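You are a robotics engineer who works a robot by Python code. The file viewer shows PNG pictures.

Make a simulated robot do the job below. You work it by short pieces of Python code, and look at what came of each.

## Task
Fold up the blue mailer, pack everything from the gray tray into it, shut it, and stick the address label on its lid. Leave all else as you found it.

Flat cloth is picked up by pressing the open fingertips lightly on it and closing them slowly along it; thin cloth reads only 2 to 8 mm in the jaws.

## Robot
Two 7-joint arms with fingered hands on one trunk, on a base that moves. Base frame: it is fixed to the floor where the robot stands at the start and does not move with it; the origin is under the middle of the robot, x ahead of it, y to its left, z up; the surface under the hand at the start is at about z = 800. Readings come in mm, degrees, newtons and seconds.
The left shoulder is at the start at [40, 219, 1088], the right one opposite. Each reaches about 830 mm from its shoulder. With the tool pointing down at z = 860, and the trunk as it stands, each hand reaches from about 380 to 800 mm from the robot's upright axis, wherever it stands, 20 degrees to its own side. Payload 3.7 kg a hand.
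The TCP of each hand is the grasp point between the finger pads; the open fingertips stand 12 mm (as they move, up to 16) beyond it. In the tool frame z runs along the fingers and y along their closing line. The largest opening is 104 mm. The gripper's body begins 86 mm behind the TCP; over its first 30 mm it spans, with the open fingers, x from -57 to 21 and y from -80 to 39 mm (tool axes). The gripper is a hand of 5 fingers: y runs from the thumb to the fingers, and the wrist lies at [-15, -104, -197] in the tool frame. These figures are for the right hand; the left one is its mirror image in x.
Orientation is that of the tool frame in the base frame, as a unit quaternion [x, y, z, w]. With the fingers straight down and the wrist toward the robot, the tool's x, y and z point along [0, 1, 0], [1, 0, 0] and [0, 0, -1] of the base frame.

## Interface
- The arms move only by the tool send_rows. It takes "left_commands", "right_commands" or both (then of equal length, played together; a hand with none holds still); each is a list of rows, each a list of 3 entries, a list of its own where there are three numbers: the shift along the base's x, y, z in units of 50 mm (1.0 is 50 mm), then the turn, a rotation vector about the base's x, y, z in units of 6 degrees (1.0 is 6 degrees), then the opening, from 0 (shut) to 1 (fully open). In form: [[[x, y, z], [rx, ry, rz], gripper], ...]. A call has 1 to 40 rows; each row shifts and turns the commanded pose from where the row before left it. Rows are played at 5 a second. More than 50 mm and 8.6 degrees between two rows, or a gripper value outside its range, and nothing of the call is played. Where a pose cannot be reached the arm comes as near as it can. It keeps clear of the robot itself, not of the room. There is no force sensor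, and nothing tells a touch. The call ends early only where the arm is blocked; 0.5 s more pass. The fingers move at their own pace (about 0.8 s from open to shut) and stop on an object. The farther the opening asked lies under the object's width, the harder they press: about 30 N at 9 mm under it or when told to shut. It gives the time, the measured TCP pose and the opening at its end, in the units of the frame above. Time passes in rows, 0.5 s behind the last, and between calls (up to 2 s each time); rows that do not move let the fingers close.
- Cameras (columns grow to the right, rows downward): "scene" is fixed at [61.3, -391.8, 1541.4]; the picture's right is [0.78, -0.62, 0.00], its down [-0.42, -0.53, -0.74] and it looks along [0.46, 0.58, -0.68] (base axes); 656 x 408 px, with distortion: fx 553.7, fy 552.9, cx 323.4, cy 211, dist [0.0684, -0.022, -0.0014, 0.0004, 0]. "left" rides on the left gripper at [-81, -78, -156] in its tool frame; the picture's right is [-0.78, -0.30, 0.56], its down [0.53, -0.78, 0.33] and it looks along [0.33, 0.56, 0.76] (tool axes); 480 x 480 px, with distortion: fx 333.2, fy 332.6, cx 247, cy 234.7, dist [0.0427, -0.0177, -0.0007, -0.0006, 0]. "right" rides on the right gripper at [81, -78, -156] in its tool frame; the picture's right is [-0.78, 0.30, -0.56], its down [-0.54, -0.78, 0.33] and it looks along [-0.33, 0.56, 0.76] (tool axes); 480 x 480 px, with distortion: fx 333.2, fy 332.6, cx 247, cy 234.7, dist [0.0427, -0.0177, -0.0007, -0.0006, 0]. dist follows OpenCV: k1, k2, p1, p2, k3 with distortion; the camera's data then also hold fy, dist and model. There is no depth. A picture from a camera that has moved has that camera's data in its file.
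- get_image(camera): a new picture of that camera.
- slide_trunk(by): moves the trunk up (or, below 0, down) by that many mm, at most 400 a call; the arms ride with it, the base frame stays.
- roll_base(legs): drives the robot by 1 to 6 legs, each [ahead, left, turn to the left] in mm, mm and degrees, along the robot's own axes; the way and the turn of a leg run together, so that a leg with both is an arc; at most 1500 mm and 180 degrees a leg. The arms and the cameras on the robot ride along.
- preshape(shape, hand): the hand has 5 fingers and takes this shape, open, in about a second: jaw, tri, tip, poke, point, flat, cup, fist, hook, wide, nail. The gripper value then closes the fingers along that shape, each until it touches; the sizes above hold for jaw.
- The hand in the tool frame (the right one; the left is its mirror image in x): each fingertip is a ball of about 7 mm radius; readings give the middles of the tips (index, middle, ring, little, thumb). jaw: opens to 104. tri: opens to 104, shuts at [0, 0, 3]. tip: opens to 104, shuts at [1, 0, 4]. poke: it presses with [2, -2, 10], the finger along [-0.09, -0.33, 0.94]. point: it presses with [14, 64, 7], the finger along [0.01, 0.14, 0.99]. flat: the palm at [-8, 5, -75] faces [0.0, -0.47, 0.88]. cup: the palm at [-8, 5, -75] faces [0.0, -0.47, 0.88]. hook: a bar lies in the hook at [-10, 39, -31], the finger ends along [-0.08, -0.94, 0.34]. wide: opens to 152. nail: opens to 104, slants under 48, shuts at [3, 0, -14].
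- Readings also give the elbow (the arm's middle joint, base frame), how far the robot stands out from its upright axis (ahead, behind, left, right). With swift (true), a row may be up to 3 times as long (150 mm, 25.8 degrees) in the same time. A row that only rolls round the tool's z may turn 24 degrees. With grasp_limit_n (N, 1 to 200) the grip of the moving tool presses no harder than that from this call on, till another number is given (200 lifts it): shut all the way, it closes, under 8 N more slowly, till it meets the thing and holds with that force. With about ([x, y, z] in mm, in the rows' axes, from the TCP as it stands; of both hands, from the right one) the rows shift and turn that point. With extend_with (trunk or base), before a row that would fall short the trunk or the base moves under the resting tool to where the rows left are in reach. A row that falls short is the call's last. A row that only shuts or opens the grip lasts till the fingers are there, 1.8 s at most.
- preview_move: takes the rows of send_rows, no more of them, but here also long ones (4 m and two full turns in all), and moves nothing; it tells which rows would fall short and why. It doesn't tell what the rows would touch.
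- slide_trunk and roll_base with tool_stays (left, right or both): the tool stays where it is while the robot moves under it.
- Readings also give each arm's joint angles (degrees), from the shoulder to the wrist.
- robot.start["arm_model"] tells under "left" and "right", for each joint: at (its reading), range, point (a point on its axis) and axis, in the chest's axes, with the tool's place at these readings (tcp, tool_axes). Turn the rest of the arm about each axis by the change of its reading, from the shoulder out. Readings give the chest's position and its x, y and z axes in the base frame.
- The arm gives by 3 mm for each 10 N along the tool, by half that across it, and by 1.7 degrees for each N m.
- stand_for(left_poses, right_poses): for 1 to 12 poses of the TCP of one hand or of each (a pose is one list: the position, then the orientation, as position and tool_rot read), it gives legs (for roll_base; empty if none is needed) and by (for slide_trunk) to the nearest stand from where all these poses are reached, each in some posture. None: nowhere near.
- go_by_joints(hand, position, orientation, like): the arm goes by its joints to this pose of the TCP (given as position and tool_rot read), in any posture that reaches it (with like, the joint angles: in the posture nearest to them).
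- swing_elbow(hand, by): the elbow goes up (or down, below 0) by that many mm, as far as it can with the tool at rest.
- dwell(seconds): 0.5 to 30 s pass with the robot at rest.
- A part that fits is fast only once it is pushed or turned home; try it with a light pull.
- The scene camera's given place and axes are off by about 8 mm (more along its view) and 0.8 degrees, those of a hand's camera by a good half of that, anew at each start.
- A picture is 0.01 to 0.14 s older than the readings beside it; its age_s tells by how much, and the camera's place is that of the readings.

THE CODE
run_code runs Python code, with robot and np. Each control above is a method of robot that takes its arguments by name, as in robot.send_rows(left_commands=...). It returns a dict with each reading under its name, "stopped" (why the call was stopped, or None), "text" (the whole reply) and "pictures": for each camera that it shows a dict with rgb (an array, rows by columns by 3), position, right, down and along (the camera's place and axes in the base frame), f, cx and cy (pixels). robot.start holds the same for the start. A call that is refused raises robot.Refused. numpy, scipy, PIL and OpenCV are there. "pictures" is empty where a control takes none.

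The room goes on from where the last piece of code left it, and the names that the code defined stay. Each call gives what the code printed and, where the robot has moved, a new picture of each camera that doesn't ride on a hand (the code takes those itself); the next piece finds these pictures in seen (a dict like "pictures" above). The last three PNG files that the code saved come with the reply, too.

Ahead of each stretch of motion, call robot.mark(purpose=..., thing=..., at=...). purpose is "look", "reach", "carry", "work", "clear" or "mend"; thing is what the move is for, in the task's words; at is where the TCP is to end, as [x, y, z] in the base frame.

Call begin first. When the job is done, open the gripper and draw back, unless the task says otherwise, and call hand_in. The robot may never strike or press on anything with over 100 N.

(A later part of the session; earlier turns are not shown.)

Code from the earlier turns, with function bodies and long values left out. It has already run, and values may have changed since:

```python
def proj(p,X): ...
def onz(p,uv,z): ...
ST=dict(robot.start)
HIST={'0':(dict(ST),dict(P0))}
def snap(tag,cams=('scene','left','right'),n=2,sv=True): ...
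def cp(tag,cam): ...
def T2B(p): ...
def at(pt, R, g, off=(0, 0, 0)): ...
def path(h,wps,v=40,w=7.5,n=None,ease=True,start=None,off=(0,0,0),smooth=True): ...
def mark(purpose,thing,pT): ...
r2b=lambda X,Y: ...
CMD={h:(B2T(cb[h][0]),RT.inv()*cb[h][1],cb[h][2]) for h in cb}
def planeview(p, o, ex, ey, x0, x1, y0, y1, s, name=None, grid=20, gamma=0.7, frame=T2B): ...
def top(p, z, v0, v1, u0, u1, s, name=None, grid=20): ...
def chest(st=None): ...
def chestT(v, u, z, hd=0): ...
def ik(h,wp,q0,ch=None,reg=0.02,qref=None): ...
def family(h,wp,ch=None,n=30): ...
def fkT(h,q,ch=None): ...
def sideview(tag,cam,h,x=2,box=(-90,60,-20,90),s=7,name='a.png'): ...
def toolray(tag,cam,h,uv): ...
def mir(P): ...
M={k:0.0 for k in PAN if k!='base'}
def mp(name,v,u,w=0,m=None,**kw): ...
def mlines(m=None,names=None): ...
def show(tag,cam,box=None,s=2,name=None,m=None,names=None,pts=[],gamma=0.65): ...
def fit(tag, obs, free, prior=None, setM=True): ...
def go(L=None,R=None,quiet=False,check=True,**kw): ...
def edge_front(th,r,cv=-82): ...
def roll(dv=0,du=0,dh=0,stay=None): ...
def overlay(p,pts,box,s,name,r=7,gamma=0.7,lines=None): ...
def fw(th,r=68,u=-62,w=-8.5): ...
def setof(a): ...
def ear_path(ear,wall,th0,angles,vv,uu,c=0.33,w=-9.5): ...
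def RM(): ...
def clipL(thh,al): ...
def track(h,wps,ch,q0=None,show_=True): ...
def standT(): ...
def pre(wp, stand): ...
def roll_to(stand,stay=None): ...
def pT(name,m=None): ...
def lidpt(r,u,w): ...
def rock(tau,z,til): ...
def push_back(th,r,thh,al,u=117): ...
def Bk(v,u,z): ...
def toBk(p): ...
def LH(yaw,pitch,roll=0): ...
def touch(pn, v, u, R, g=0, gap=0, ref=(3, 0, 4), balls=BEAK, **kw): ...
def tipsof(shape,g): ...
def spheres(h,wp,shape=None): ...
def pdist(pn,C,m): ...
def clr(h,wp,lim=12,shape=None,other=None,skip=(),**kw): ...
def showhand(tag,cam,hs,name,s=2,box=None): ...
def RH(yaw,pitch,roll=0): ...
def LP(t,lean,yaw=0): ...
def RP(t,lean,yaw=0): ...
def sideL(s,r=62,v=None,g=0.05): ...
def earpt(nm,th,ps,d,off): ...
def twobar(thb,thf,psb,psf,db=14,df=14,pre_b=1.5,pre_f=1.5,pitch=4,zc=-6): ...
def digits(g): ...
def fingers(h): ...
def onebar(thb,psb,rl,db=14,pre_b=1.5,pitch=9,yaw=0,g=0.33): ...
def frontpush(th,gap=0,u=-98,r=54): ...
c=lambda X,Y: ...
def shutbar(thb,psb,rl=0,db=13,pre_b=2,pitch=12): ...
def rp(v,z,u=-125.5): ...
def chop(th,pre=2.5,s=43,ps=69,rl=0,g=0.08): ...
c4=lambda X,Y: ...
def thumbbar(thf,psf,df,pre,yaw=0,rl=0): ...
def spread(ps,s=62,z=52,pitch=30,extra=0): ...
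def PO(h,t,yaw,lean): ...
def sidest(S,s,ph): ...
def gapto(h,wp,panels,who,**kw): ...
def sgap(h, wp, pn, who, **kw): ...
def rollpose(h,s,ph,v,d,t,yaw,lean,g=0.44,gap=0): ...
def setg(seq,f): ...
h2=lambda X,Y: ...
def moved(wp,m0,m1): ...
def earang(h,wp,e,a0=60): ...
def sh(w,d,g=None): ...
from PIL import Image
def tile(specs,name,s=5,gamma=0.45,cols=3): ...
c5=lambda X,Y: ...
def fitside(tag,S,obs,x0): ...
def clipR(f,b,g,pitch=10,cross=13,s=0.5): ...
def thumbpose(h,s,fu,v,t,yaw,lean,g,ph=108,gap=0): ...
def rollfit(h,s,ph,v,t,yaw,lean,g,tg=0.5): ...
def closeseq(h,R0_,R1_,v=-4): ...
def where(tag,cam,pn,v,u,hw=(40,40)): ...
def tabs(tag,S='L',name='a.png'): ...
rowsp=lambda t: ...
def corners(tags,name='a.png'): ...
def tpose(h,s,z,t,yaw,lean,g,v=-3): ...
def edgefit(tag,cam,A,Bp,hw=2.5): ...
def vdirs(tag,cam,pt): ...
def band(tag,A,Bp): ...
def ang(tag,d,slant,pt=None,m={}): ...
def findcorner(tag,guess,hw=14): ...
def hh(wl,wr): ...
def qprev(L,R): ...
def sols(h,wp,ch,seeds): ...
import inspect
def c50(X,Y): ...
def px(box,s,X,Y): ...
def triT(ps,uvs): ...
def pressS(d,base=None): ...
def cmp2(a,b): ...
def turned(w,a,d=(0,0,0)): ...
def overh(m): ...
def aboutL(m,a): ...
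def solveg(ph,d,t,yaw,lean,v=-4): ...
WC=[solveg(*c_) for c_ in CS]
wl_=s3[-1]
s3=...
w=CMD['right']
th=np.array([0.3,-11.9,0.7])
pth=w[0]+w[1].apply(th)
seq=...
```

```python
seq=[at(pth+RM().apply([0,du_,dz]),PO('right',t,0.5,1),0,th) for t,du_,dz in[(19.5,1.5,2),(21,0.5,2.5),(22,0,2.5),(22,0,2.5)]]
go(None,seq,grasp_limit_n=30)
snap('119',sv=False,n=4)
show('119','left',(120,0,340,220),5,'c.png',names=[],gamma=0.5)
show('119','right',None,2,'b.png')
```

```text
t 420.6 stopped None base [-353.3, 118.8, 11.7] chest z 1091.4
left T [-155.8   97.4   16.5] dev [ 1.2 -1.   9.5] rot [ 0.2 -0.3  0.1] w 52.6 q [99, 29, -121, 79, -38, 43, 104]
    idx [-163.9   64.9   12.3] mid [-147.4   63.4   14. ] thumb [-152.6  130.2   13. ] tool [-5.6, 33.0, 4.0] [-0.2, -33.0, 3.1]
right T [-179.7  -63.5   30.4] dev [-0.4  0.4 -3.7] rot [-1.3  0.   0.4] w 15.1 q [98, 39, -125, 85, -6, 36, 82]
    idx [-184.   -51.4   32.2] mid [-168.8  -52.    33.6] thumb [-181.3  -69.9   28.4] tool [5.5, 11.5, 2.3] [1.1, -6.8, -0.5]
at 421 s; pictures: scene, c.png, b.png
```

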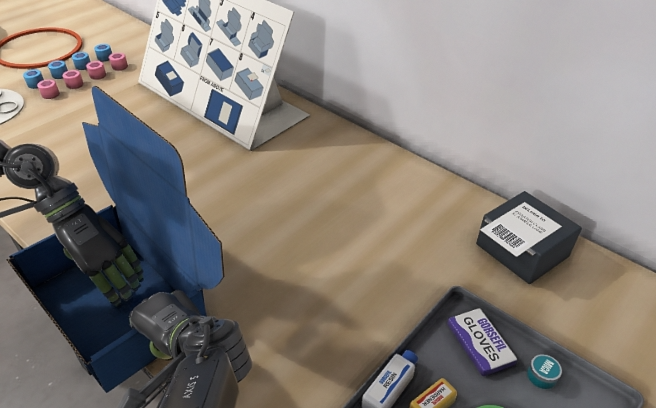

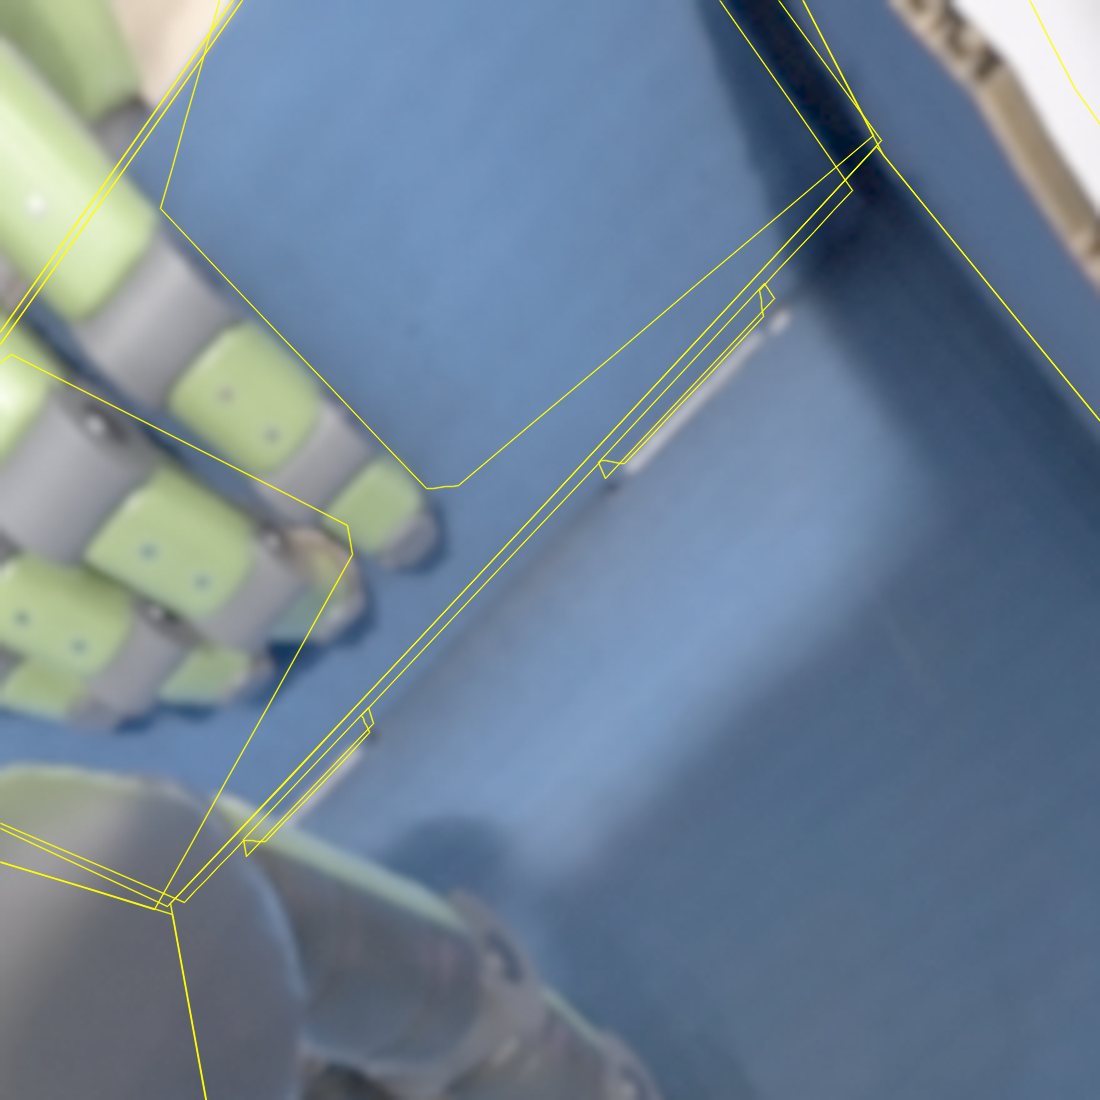

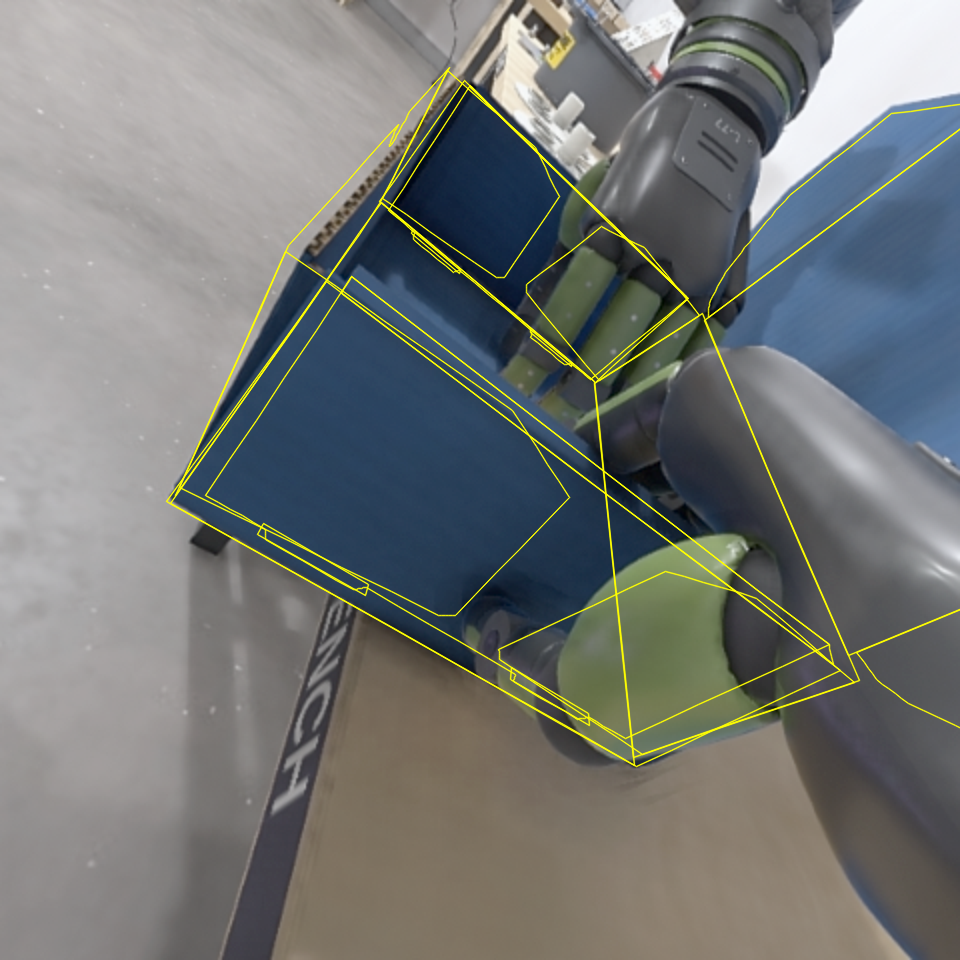

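```python
w=CMD['right']; th2=np.array([1.1,-6.8,-0.5]); pth2=w[0]+w[1].apply(th2)
seq=[at(pth2+RM().apply([0,du_,dz]),PO('right',t,0.5,1),0,th2) for t,du_,dz in[(19,0,-2),(15,0,-4),(11,0,-5.5),(8,0,-6.5)]]
print([np.round(toBk(s[0]),1) for s in seq])
go(None,seq)
snap('120',sv=False,n=4)
tile([(t,'left',(170,40,300,180)) for t in('119','120')],'c.png',6,gamma=0.5,cols=2)
tile([where(t,'right','tR',-83,-213,(35,35)) for t in('118','119','120')],'b.png',7,gamma=0.45)
```

```text
[array([   1.8, -128.8,   31.7]), array([   1.8, -128.7,   29.3]), array([   1.8, -128.6,   27.3]), array([   1.9, -128.6,   25.9])]
t 421.7 stopped None base [-353.3, 118.7, 11.7] chest z 1087.3
left T [-155.5   97.3   16.3] dev [ 1.5 -1.   9.3] rot [ 0.2 -0.4  0.1] w 52.6 q [99, 29, -121, 79, -38, 43, 104]
    idx [-163.6   64.9   12.1] mid [-147.1   63.4   13.8] thumb [-152.3  130.1   12.8] tool [-5.6, 33.0, 4.0] [-0.2, -33.0, 3.1]
right T [-178.9  -64.2   30.6] dev [ 0.3 -0.6  4.7] rot [ 0.6 -0.4  0.2] w 14.2 q [108, 31, -135, 86, -12, 34, 95]
    idx [-184.7  -50.9   28.7] mid [-167.9  -52.4   31.1] thumb [-180.2  -69.9   29. ] tool [7.2, 12.2, 3.6] [0.8, -6.0, 0.7]
at 422 s; pictures: scene, c.png, b.png
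```

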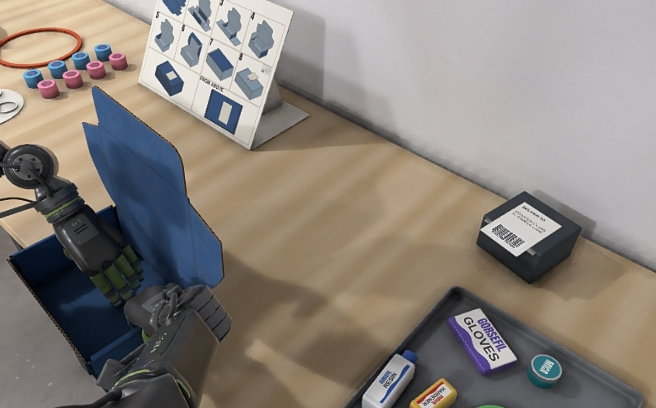

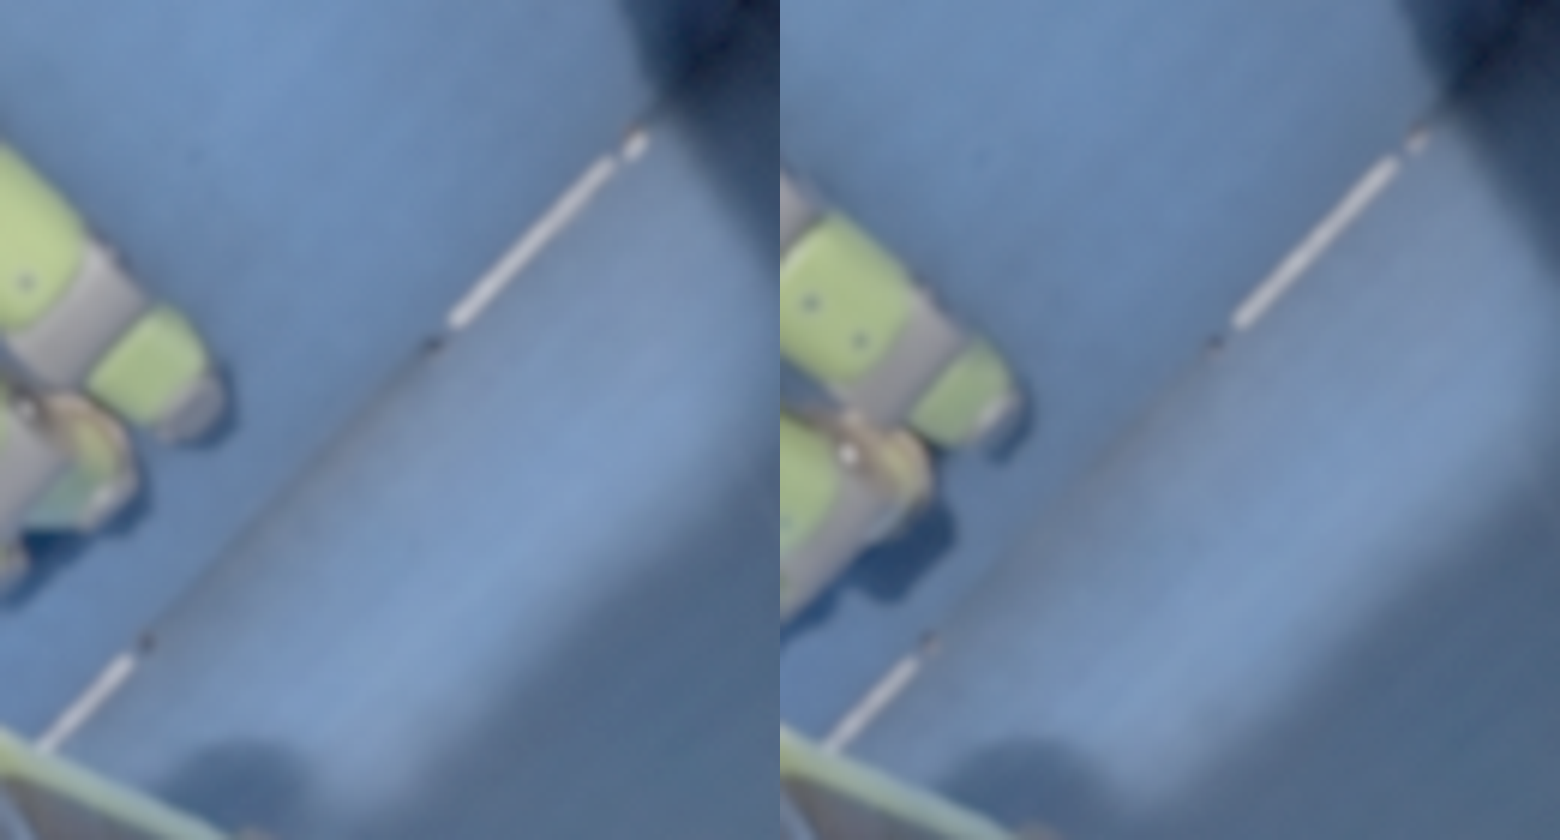

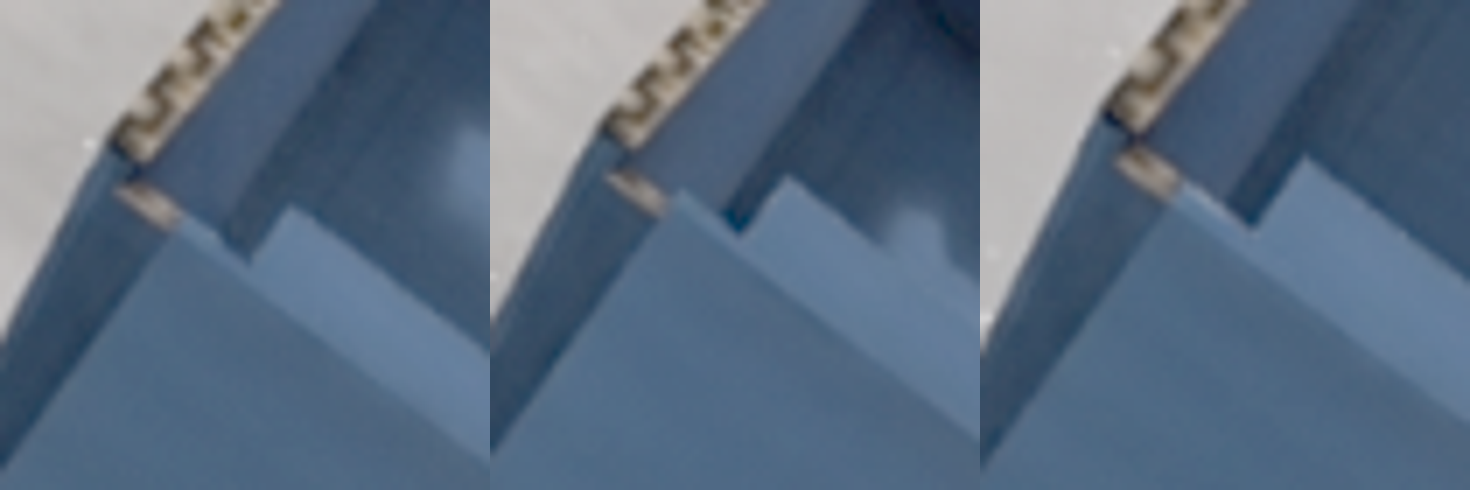

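```python
w=CMD['right']; wo=(Bk(2,-128.5,28),w[1],0.23)
go(None,[(w[0],w[1],0.13),wo,wo])
snap('121',sv=False,n=4)
tile([(t,'left',(170,40,300,180)) for t in('120','121')],'c.png',6,gamma=0.5,cols=2)
tile([where(t,'right','tR',-83,-213,(35,35)) for t in('119','120','121')],'b.png',7,gamma=0.45)
show('121','right',None,2,'a.png',names=[])
```

```text
t 423.5 stopped None base [-353.3, 118.7, 11.7] chest z 1089.5
left T [-155.6   96.9   16.2] dev [ 1.5 -1.4  9.2] rot [ 0.6 -0.3  0.1] w 53.3 q [100, 29, -121, 79, -38, 43, 105]
    idx [-164.5   63.6   13.4] mid [-147.1   63.    13.5] thumb [-151.9  131.3   13.1] tool [-6.2, 34.0, 2.4] [0.2, -34.6, 2.9]
right T [-180.7  -65.3   25.7] dev [-1.6 -1.8 -2.3] rot [-0.1 -0.2  0.2] w 24.2 q [107, 32, -134, 87, -15, 33, 97]
    idx [-184.5  -46.1   23.9] mid [-167.6  -46.8   24.5] thumb [-183.   -85.1   20.2] tool [5.8, 18.3, 4.3] [0.5, -20.5, 2.7]
at 424 s; pictures: scene, c.png, b.png, a.png
```

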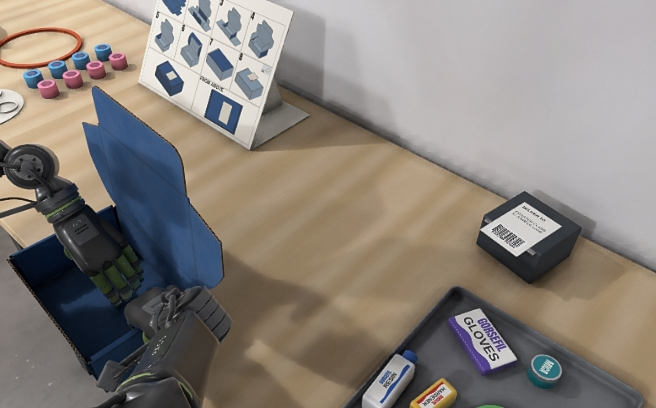

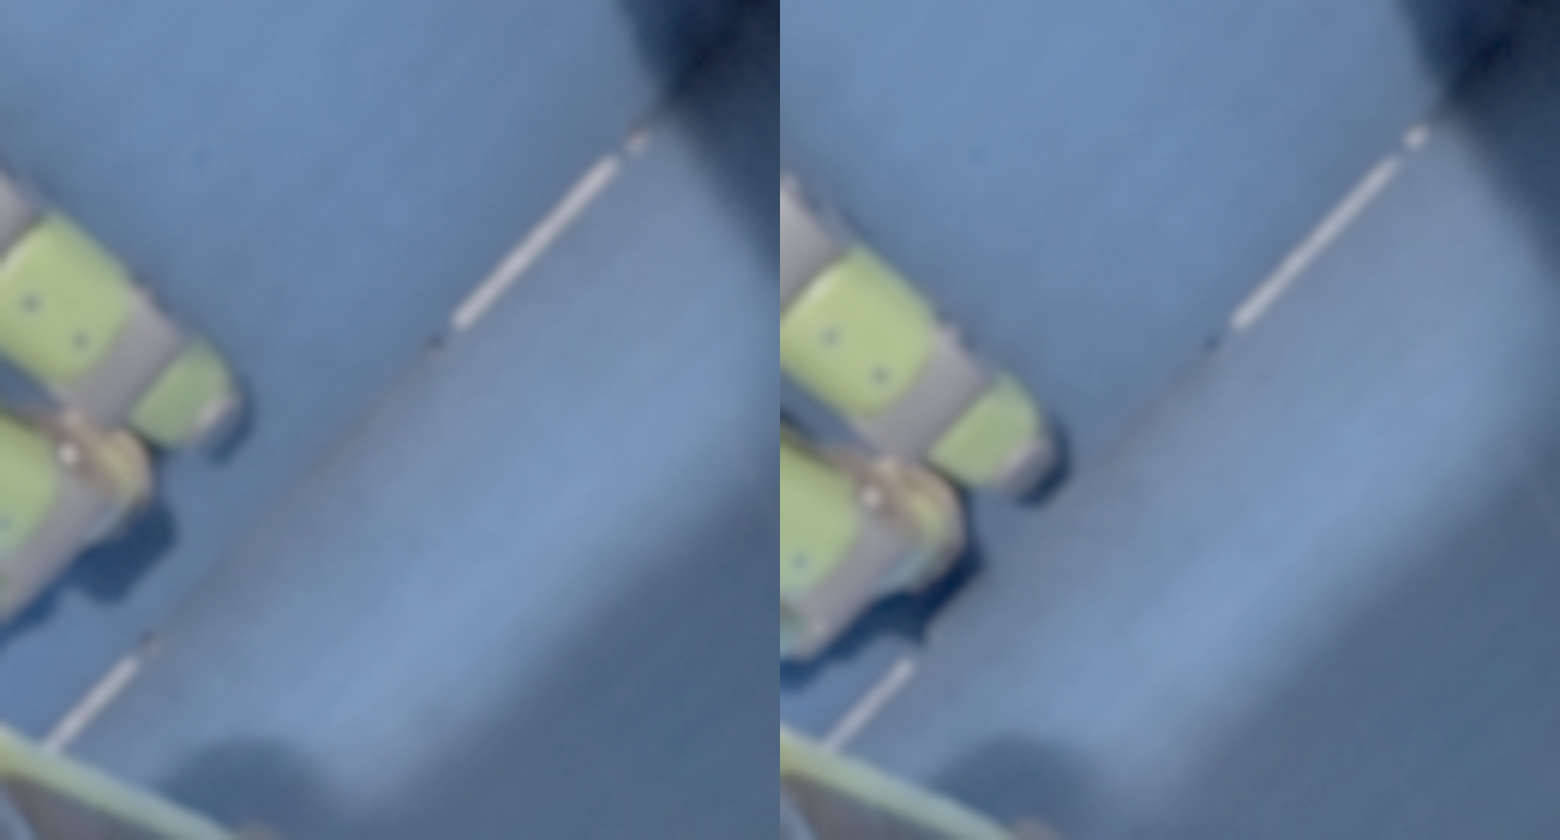

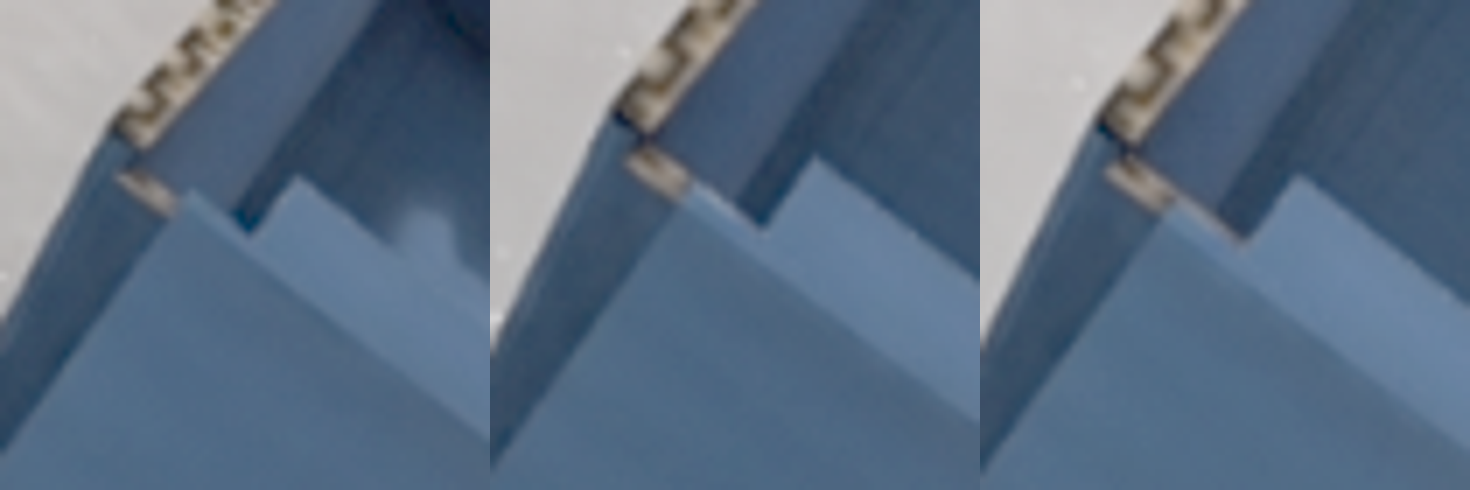

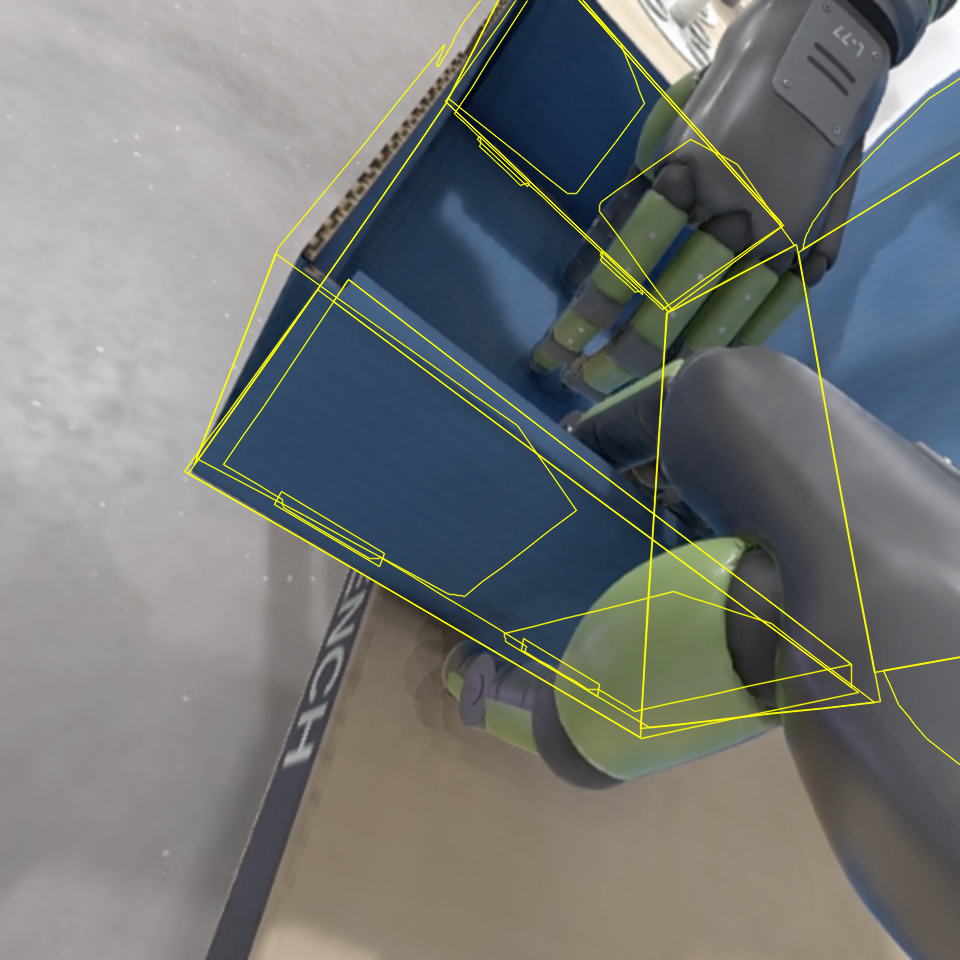

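```python
print([ (k,ST[k]) for k in ST if 'stands' in k], standT())
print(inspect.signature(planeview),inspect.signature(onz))
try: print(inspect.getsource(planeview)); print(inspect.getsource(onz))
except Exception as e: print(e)
snap('122',sv=False,n=6)
tile([('122','scene',(330,270,656,408))],'a.png',5,gamma=0.7,cols=1)
print(list(HIST.keys()))
```

```text
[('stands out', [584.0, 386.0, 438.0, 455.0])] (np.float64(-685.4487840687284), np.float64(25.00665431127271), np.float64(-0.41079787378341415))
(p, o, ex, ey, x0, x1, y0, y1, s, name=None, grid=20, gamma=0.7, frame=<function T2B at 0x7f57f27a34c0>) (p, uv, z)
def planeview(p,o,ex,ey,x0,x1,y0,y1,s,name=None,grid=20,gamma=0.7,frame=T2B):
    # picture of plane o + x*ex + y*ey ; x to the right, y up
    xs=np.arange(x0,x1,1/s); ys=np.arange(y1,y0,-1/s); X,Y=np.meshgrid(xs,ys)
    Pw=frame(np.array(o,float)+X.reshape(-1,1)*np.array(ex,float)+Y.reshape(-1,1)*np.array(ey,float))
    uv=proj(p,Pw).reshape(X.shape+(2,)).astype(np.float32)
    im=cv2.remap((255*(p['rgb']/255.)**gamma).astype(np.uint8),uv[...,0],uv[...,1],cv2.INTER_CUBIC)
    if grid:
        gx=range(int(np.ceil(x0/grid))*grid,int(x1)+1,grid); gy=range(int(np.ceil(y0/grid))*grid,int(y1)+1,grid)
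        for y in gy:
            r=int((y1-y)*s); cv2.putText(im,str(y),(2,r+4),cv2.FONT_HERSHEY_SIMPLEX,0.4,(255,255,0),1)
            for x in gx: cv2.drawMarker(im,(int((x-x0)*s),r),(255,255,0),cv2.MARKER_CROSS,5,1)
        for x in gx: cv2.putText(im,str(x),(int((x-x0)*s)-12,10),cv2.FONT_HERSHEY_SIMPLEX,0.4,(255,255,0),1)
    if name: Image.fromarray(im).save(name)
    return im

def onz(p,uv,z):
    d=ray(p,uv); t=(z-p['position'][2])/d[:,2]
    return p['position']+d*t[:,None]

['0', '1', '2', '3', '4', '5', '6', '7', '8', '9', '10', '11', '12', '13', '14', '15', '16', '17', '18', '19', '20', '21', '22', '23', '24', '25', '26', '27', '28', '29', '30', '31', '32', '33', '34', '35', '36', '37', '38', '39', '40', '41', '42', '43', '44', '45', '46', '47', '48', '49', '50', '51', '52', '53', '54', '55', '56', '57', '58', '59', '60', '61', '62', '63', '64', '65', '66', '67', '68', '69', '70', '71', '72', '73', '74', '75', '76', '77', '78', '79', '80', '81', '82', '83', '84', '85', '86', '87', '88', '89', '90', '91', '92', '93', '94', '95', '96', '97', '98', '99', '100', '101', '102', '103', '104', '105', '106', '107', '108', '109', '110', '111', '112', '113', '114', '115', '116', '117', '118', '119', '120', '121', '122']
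at 424 s; pictures: a.png
```

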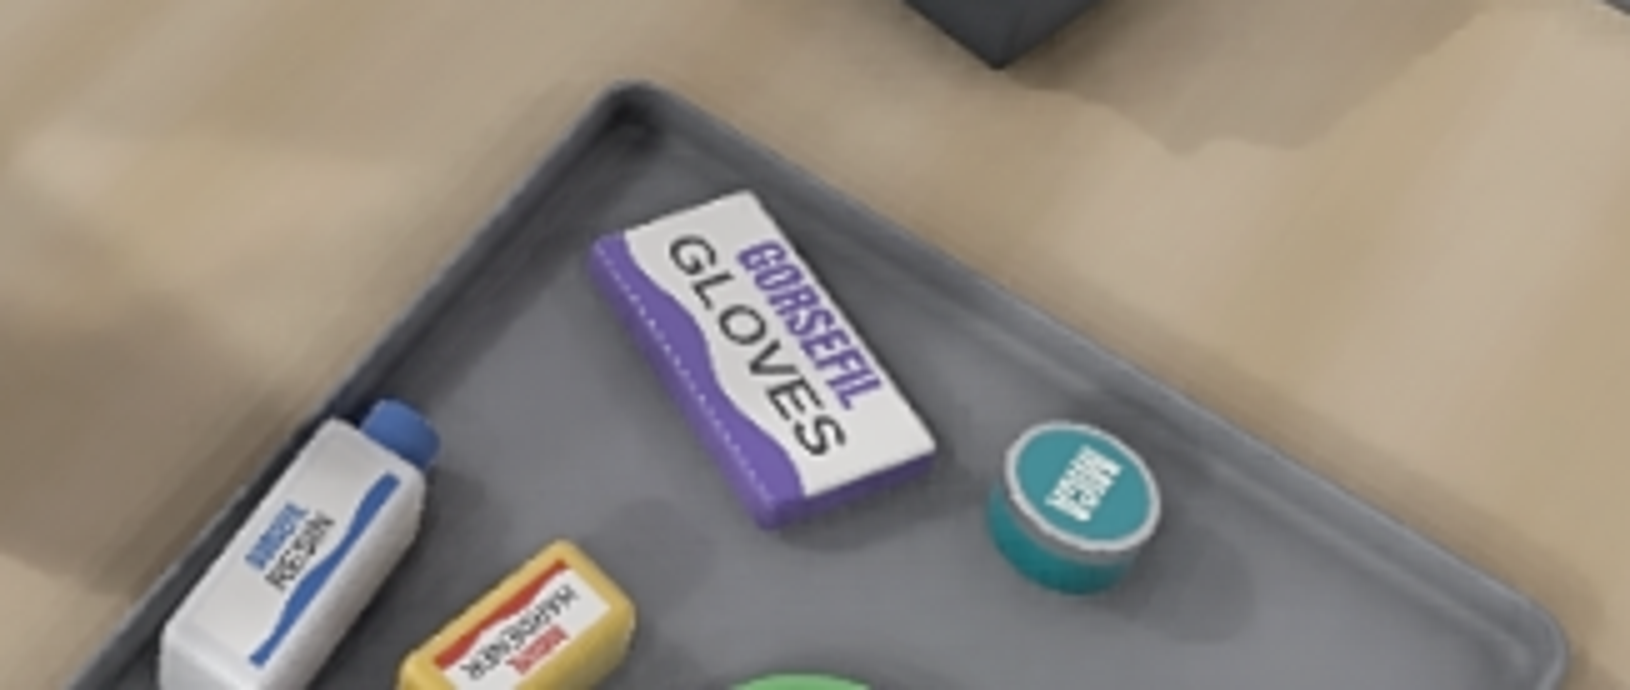

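```python
cand=[]
pts=T2B(np.array([[-110,-505,10],[0,-380,10],[150,-430,10],[150,-530,10],[17,-528,10],[-150,-350,10],[-150,-620,10]],float))
for t in HIST:
    for cam in('left','right'):
        try: p=cp(t,cam)
        except: continue
        d=(pts-p['position'])@p['along']
        if d.min()<50: continue
        uv=proj(p,pts); n=((uv>0)&(uv<480)).all(1).sum(); h=p['position'][2]-800
        if n>=6: cand.append((round(h/d.mean()**3*1e6,2),t,cam,n,round(h),round(d.mean())))
cand.sort(reverse=True); print(cand[:12])
ims=[planeview(cp(t,cam),(0,0,10),(0,-1,0),(1,0,0),280,700,-220,280,1.1,grid=50) for _,t,cam,*_ in cand[:2]]+[planeview(cp('122','scene'),(0,0,22),(0,-1,0),(1,0,0),280,700,-220,280,1.1,grid=50)]
Image.fromarray(np.hstack(ims)).save('a.png')
```

```text
[(np.float64(2.37), '1', 'right', np.int64(6), 406, 556), (np.float64(1.46), '20', 'right', np.int64(6), 141, 459), (np.float64(0.87), '51', 'left', np.int64(6), 223, 635), (np.float64(0.86), '74', 'left', np.int64(6), 212, 626), (np.float64(0.86), '73', 'left', np.int64(6), 212, 626), (np.float64(0.86), '72', 'left', np.int64(6), 212, 626), (np.float64(0.84), '56', 'left', np.int64(6), 233, 652), (np.float64(0.84), '55', 'left', np.int64(6), 222, 642), (np.float64(0.84), '54', 'left', np.int64(6), 222, 642), (np.float64(0.84), '53', 'left', np.int64(6), 222, 642), (np.float64(0.83), '52', 'left', np.int64(6), 221, 642), (np.float64(0.8), '118', 'left', np.int64(6), 153, 576)]
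at 424 s; pictures: a.png
```

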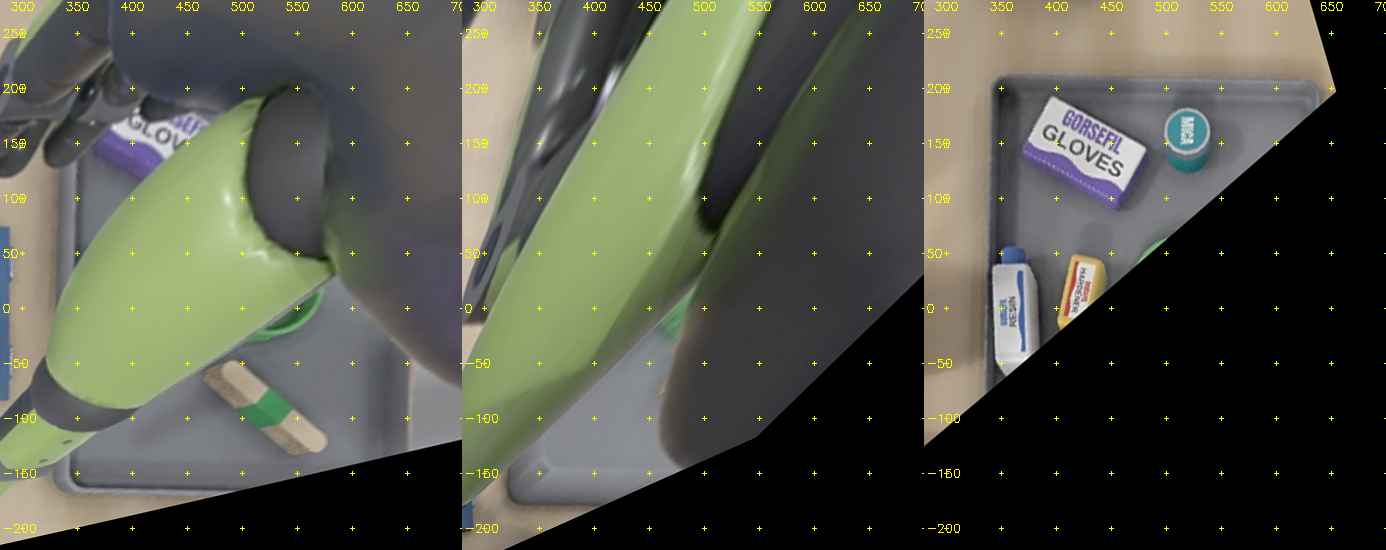

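```python
fit('121',[('right','sR',-86.5,-132.5,h2(188,470)),('right','sR',-86.5,-210,h2(322,281)),('right','front',-163.5,-129.5,h2(303,258)),('scene','flR',301.5,-190,h2(443,486)),('scene','back',163.5,-129.5,h2(406,577))],['front','back','lid','sR'],setM=False)
M.update(front=85,back=85,lid=1,tR=86,iR=94,eBR=90,eFR=90)
wl=CMD['left']; Rl=PO('left',1,0,9)
for dvv in(18,22,26,30): print(dvv,clr('left',(Bk(10+dvv,22,24),Rl,0.5),10))
```

```text
{'front': 85.3, 'back': 85.4, 'lid': 0.5, 'sR': 91.7} res [1.5 0.  2.4 1.1 0.7]
18 
22 back:lit6 10
26 back:lit6 6
30 back:lit6 2, lid:lit3 6
at 424 s; pictures: none, as the robot has not moved
```

```python
wl2=(Bk(41,30,25),Rl,0.5); wr=CMD['right']; wr2=(Bk(4,-130.5,32),wr[1],0.23)
sL=path('left',[sh(wl,(2,0,15)),wl2],v=12); sR=path('right',[wr2],n=len(sL))
mark('carry','mailer, onto the bench beside the tray',wr2[0]+[135,-165,0])
go(sL,sR,quiet=True)
v0,u0,h0=standT(); M0=dict(M)
roll(135,-165,0)
v1,u1,h1=standT(); M['dv']+=v1-v0; M['du']+=u1-u0
snap('123',sv=False)
show('123','scene',(0,50,500,408),2,'a.png')
show('123','left',None,2,'c.png')
show('123','right',None,2,'b.png')
```

```text
t 433.1 stopped None base [-184.4, -15.2, 11.6] chest z 1088.7
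left T [ 12.9 -75.1  27.1] dev [0.9 1.6 2.1] rot [0.4 0.3 0.4] w 52.1 q [98, 27, -119, 72, -38, 45, 102]
    idx [   4.4 -107.9   22.6] mid [  21.4 -109.1   25. ] thumb [ 16.7 -40.8  23.9] tool [-6.1, 33.4, 4.0] [0.2, -34.6, 2.9]
right T [ -39.8 -233.3   30.4] dev [ 0.6 -0.4 -1.6] rot [-0.  -0.1  0.4] w 24.8 q [107, 33, -132, 87, -18, 34, 100]
    idx [ -43.6 -213.7   28.9] mid [ -26.8 -214.8   29.1] thumb [ -42.1 -253.1   24.9] tool [5.8, 18.8, 4.0] [0.5, -20.5, 2.7]
robot in T [-548.4 -141.3    0. ]
at 433 s; pictures: scene, a.png, c.png, b.png
```

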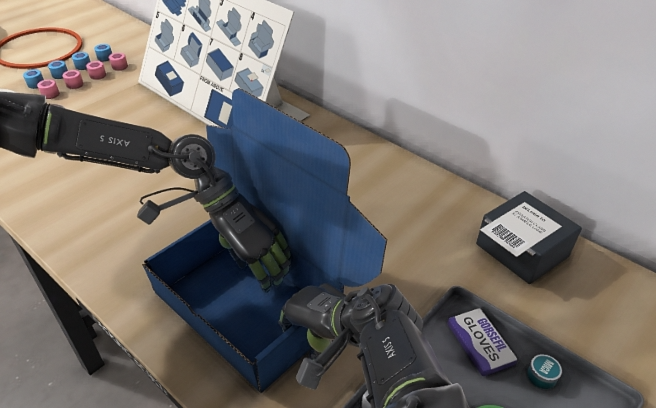

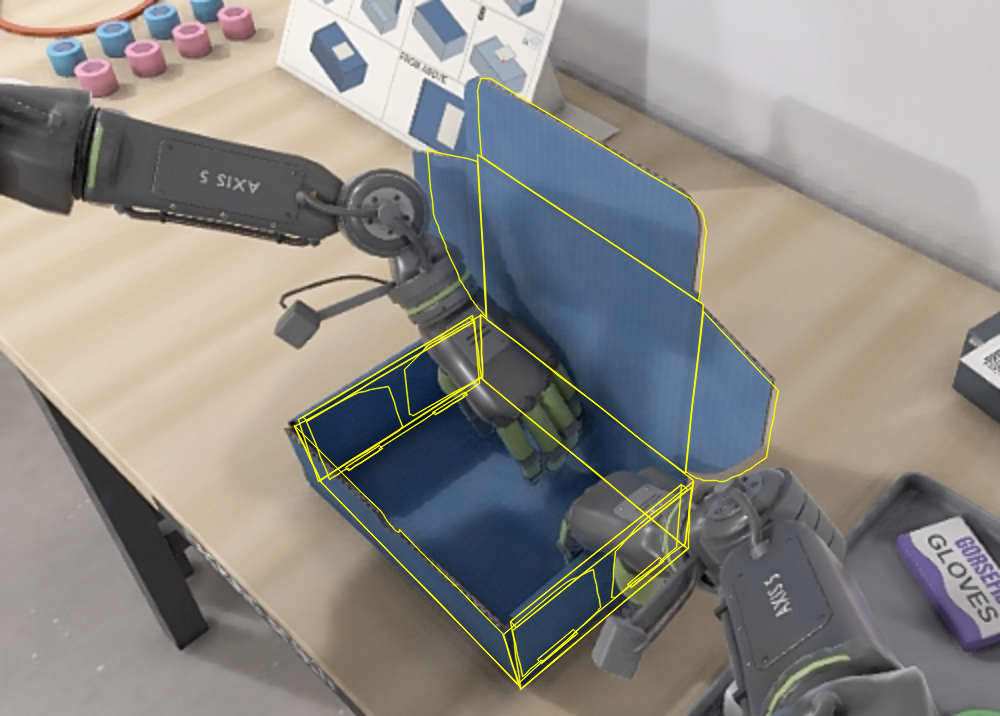

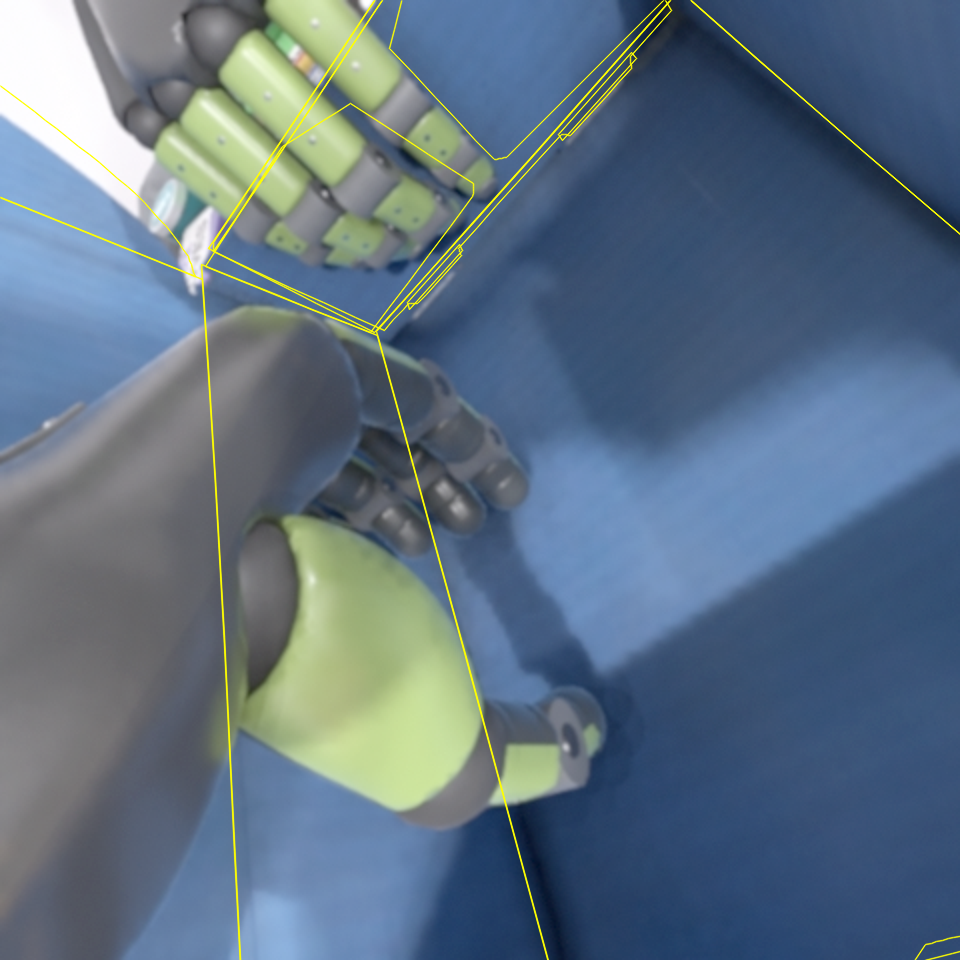

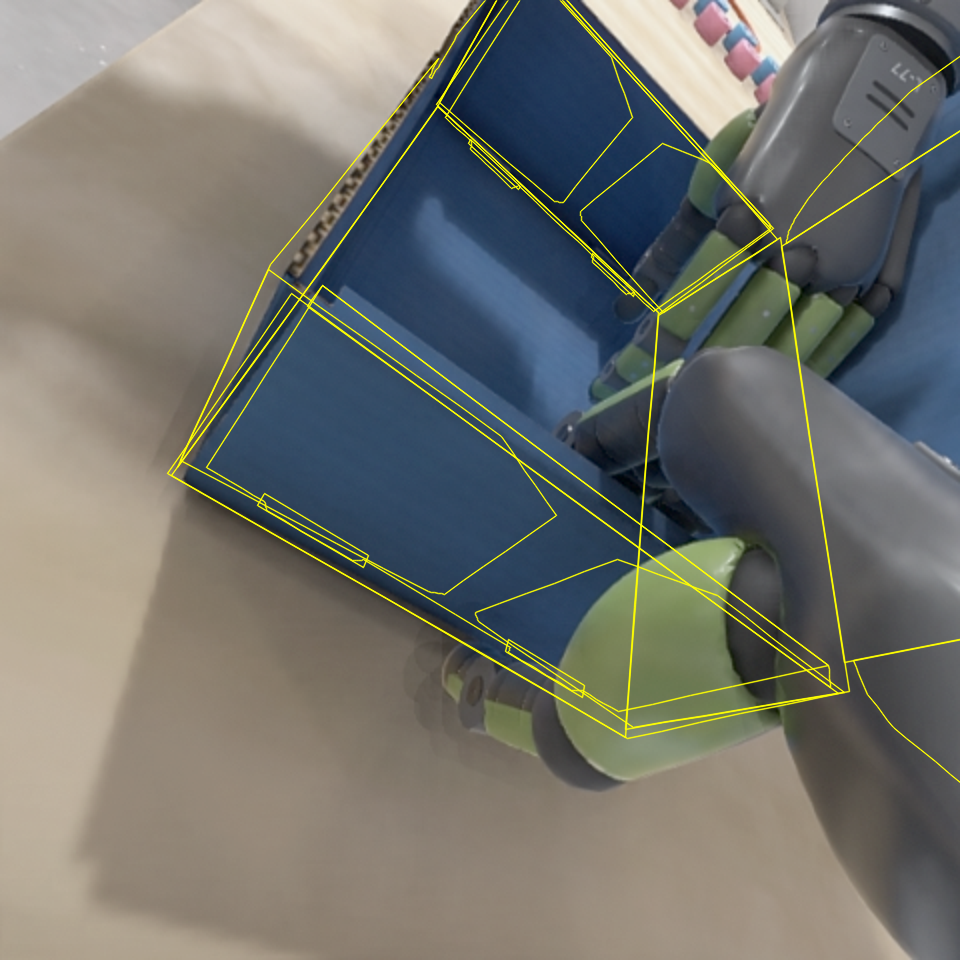

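```python
def s50(X,Y): return np.array([(X+0.5)/2-0.5,(Y+0.5)/2-0.5+50])
fit('123',[('right','sR',-86.5,-132.5,h2(184,479)),('right','sR',-86.5,-210,h2(306,299)),('right','front',-163.5,-129.5,h2(290,277)),('scene','flR',301.5,-190,s50(774,382)),('scene','sR',-86.5,-132.5,s50(521,685)),('scene','front',-163.5,129.5,s50(285,431)),('scene','flL',301.5,190,s50(414,152)),('left','back',163.5,-129.5,h2(197,290))],['dv','du','yaw','front','back','lid'])
ch=chestT(*standT()[:2],ST['chest position'][2],standT()[2])
Rp=PO('right',8,0,3); g=0.3; tj=tipsof('jaw',g); refP=(tj[0]+tj[1])/2
wP=at(Bk(3,-127.5,92),Rp,g,refP)
print(np.round([toBk(wP[0]+Rp.apply(t)) for t in tj],1).tolist(),clr('right',wP,10))
wr=CMD['right']
sR=path('right',[(Bk(3,-129,55),wr[1],g),(Bk(3,-131,92),Rp,g),sh(wP,(0,0,6)),wP],v=22)
for w in sR: print(np.round(toBk(w[0])),clr('right',w,8))
print(qprev(None,sR))
```

```text
{'dv': -33.6, 'du': -97.7, 'yaw': -3.2, 'front': 85.3, 'back': 82.1, 'lid': 5.3} res [2.2 1.4 0.4 1.  0.9 1.3 1.4 1.5]
[[-5.5, -127.5, 91.7], [11.5, -127.5, 92.3], [27.6, -127.0, 97.2], [41.8, -128.5, 112.0], [0.8, -173.4, 86.6]] sR:idx6 7, tR:idx6 5, iR:idx6 6
[   2. -132.   40.] eBR:lit4 7, tR:lit4 4, iR:lit4 3
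[   3. -129.   56.] 
[   3. -130.   77.] 
[   3. -132.   93.] 
[   1. -150.   98.] 
[   0. -150.   93.] sR:idx6 7, tR:idx6 5, iR:idx6 6
ok
at 433 s; pictures: scene
```

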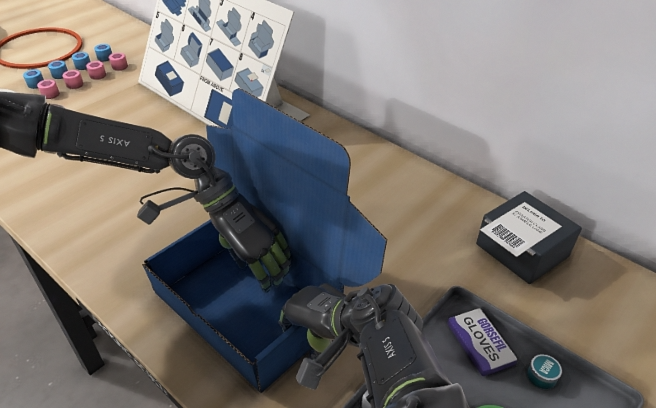

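```python
wP=at(Bk(3,-125,92),Rp,g,refP)
sR=path('right',[(Bk(3,-130,56),wr[1],g),(Bk(3,-132,96),Rp,g),sh(wP,(0,0,8)),sh(wP,(0,0,1))],v=20)+[sh(wP,(0,0,-4)),sh(wP,(0,0,-8)),sh(wP,(0,0,-11))]
mark('work','right side wall tabs of the mailer',sR[-1][0])
go(None,sR)
snap('124',sv=False,n=4)
tile([(t,'left',(80,0,340,200)) for t in('123','124')],'c.png',3,gamma=0.45,cols=2)
show('124','right',None,2,'b.png',names=['tR'])
```

```text
t 435.3 stopped None base [-184.6, -15.0, 11.6] chest z 1087.9
left T [ 11.9 -74.   26.7] dev [-0.1  2.7  1.7] rot [0.4 0.3 0.4] w 52.1 q [98, 26, -118, 72, -38, 45, 102]
    idx [   3.4 -106.8   22.2] mid [  20.4 -108.    24.6] thumb [ 15.7 -39.6  23.5] tool [-6.1, 33.4, 4.0] [0.2, -34.6, 2.9]
right T [ -39.2 -243.6   89. ] dev [2.1 1.9 7.5] rot [ 0.6 -0.6  0.1] w 32.6 q [113, 37, -129, 89, -22, 40, 103]
    idx [ -43.5 -219.3   88.4] mid [ -27.4 -223.7   90.4] thumb [ -39.8 -266.4   83.1] tool [5.6, 23.7, 3.8] [-0.3, -23.5, 2.4]
at 435 s; pictures: scene, c.png, b.png
```

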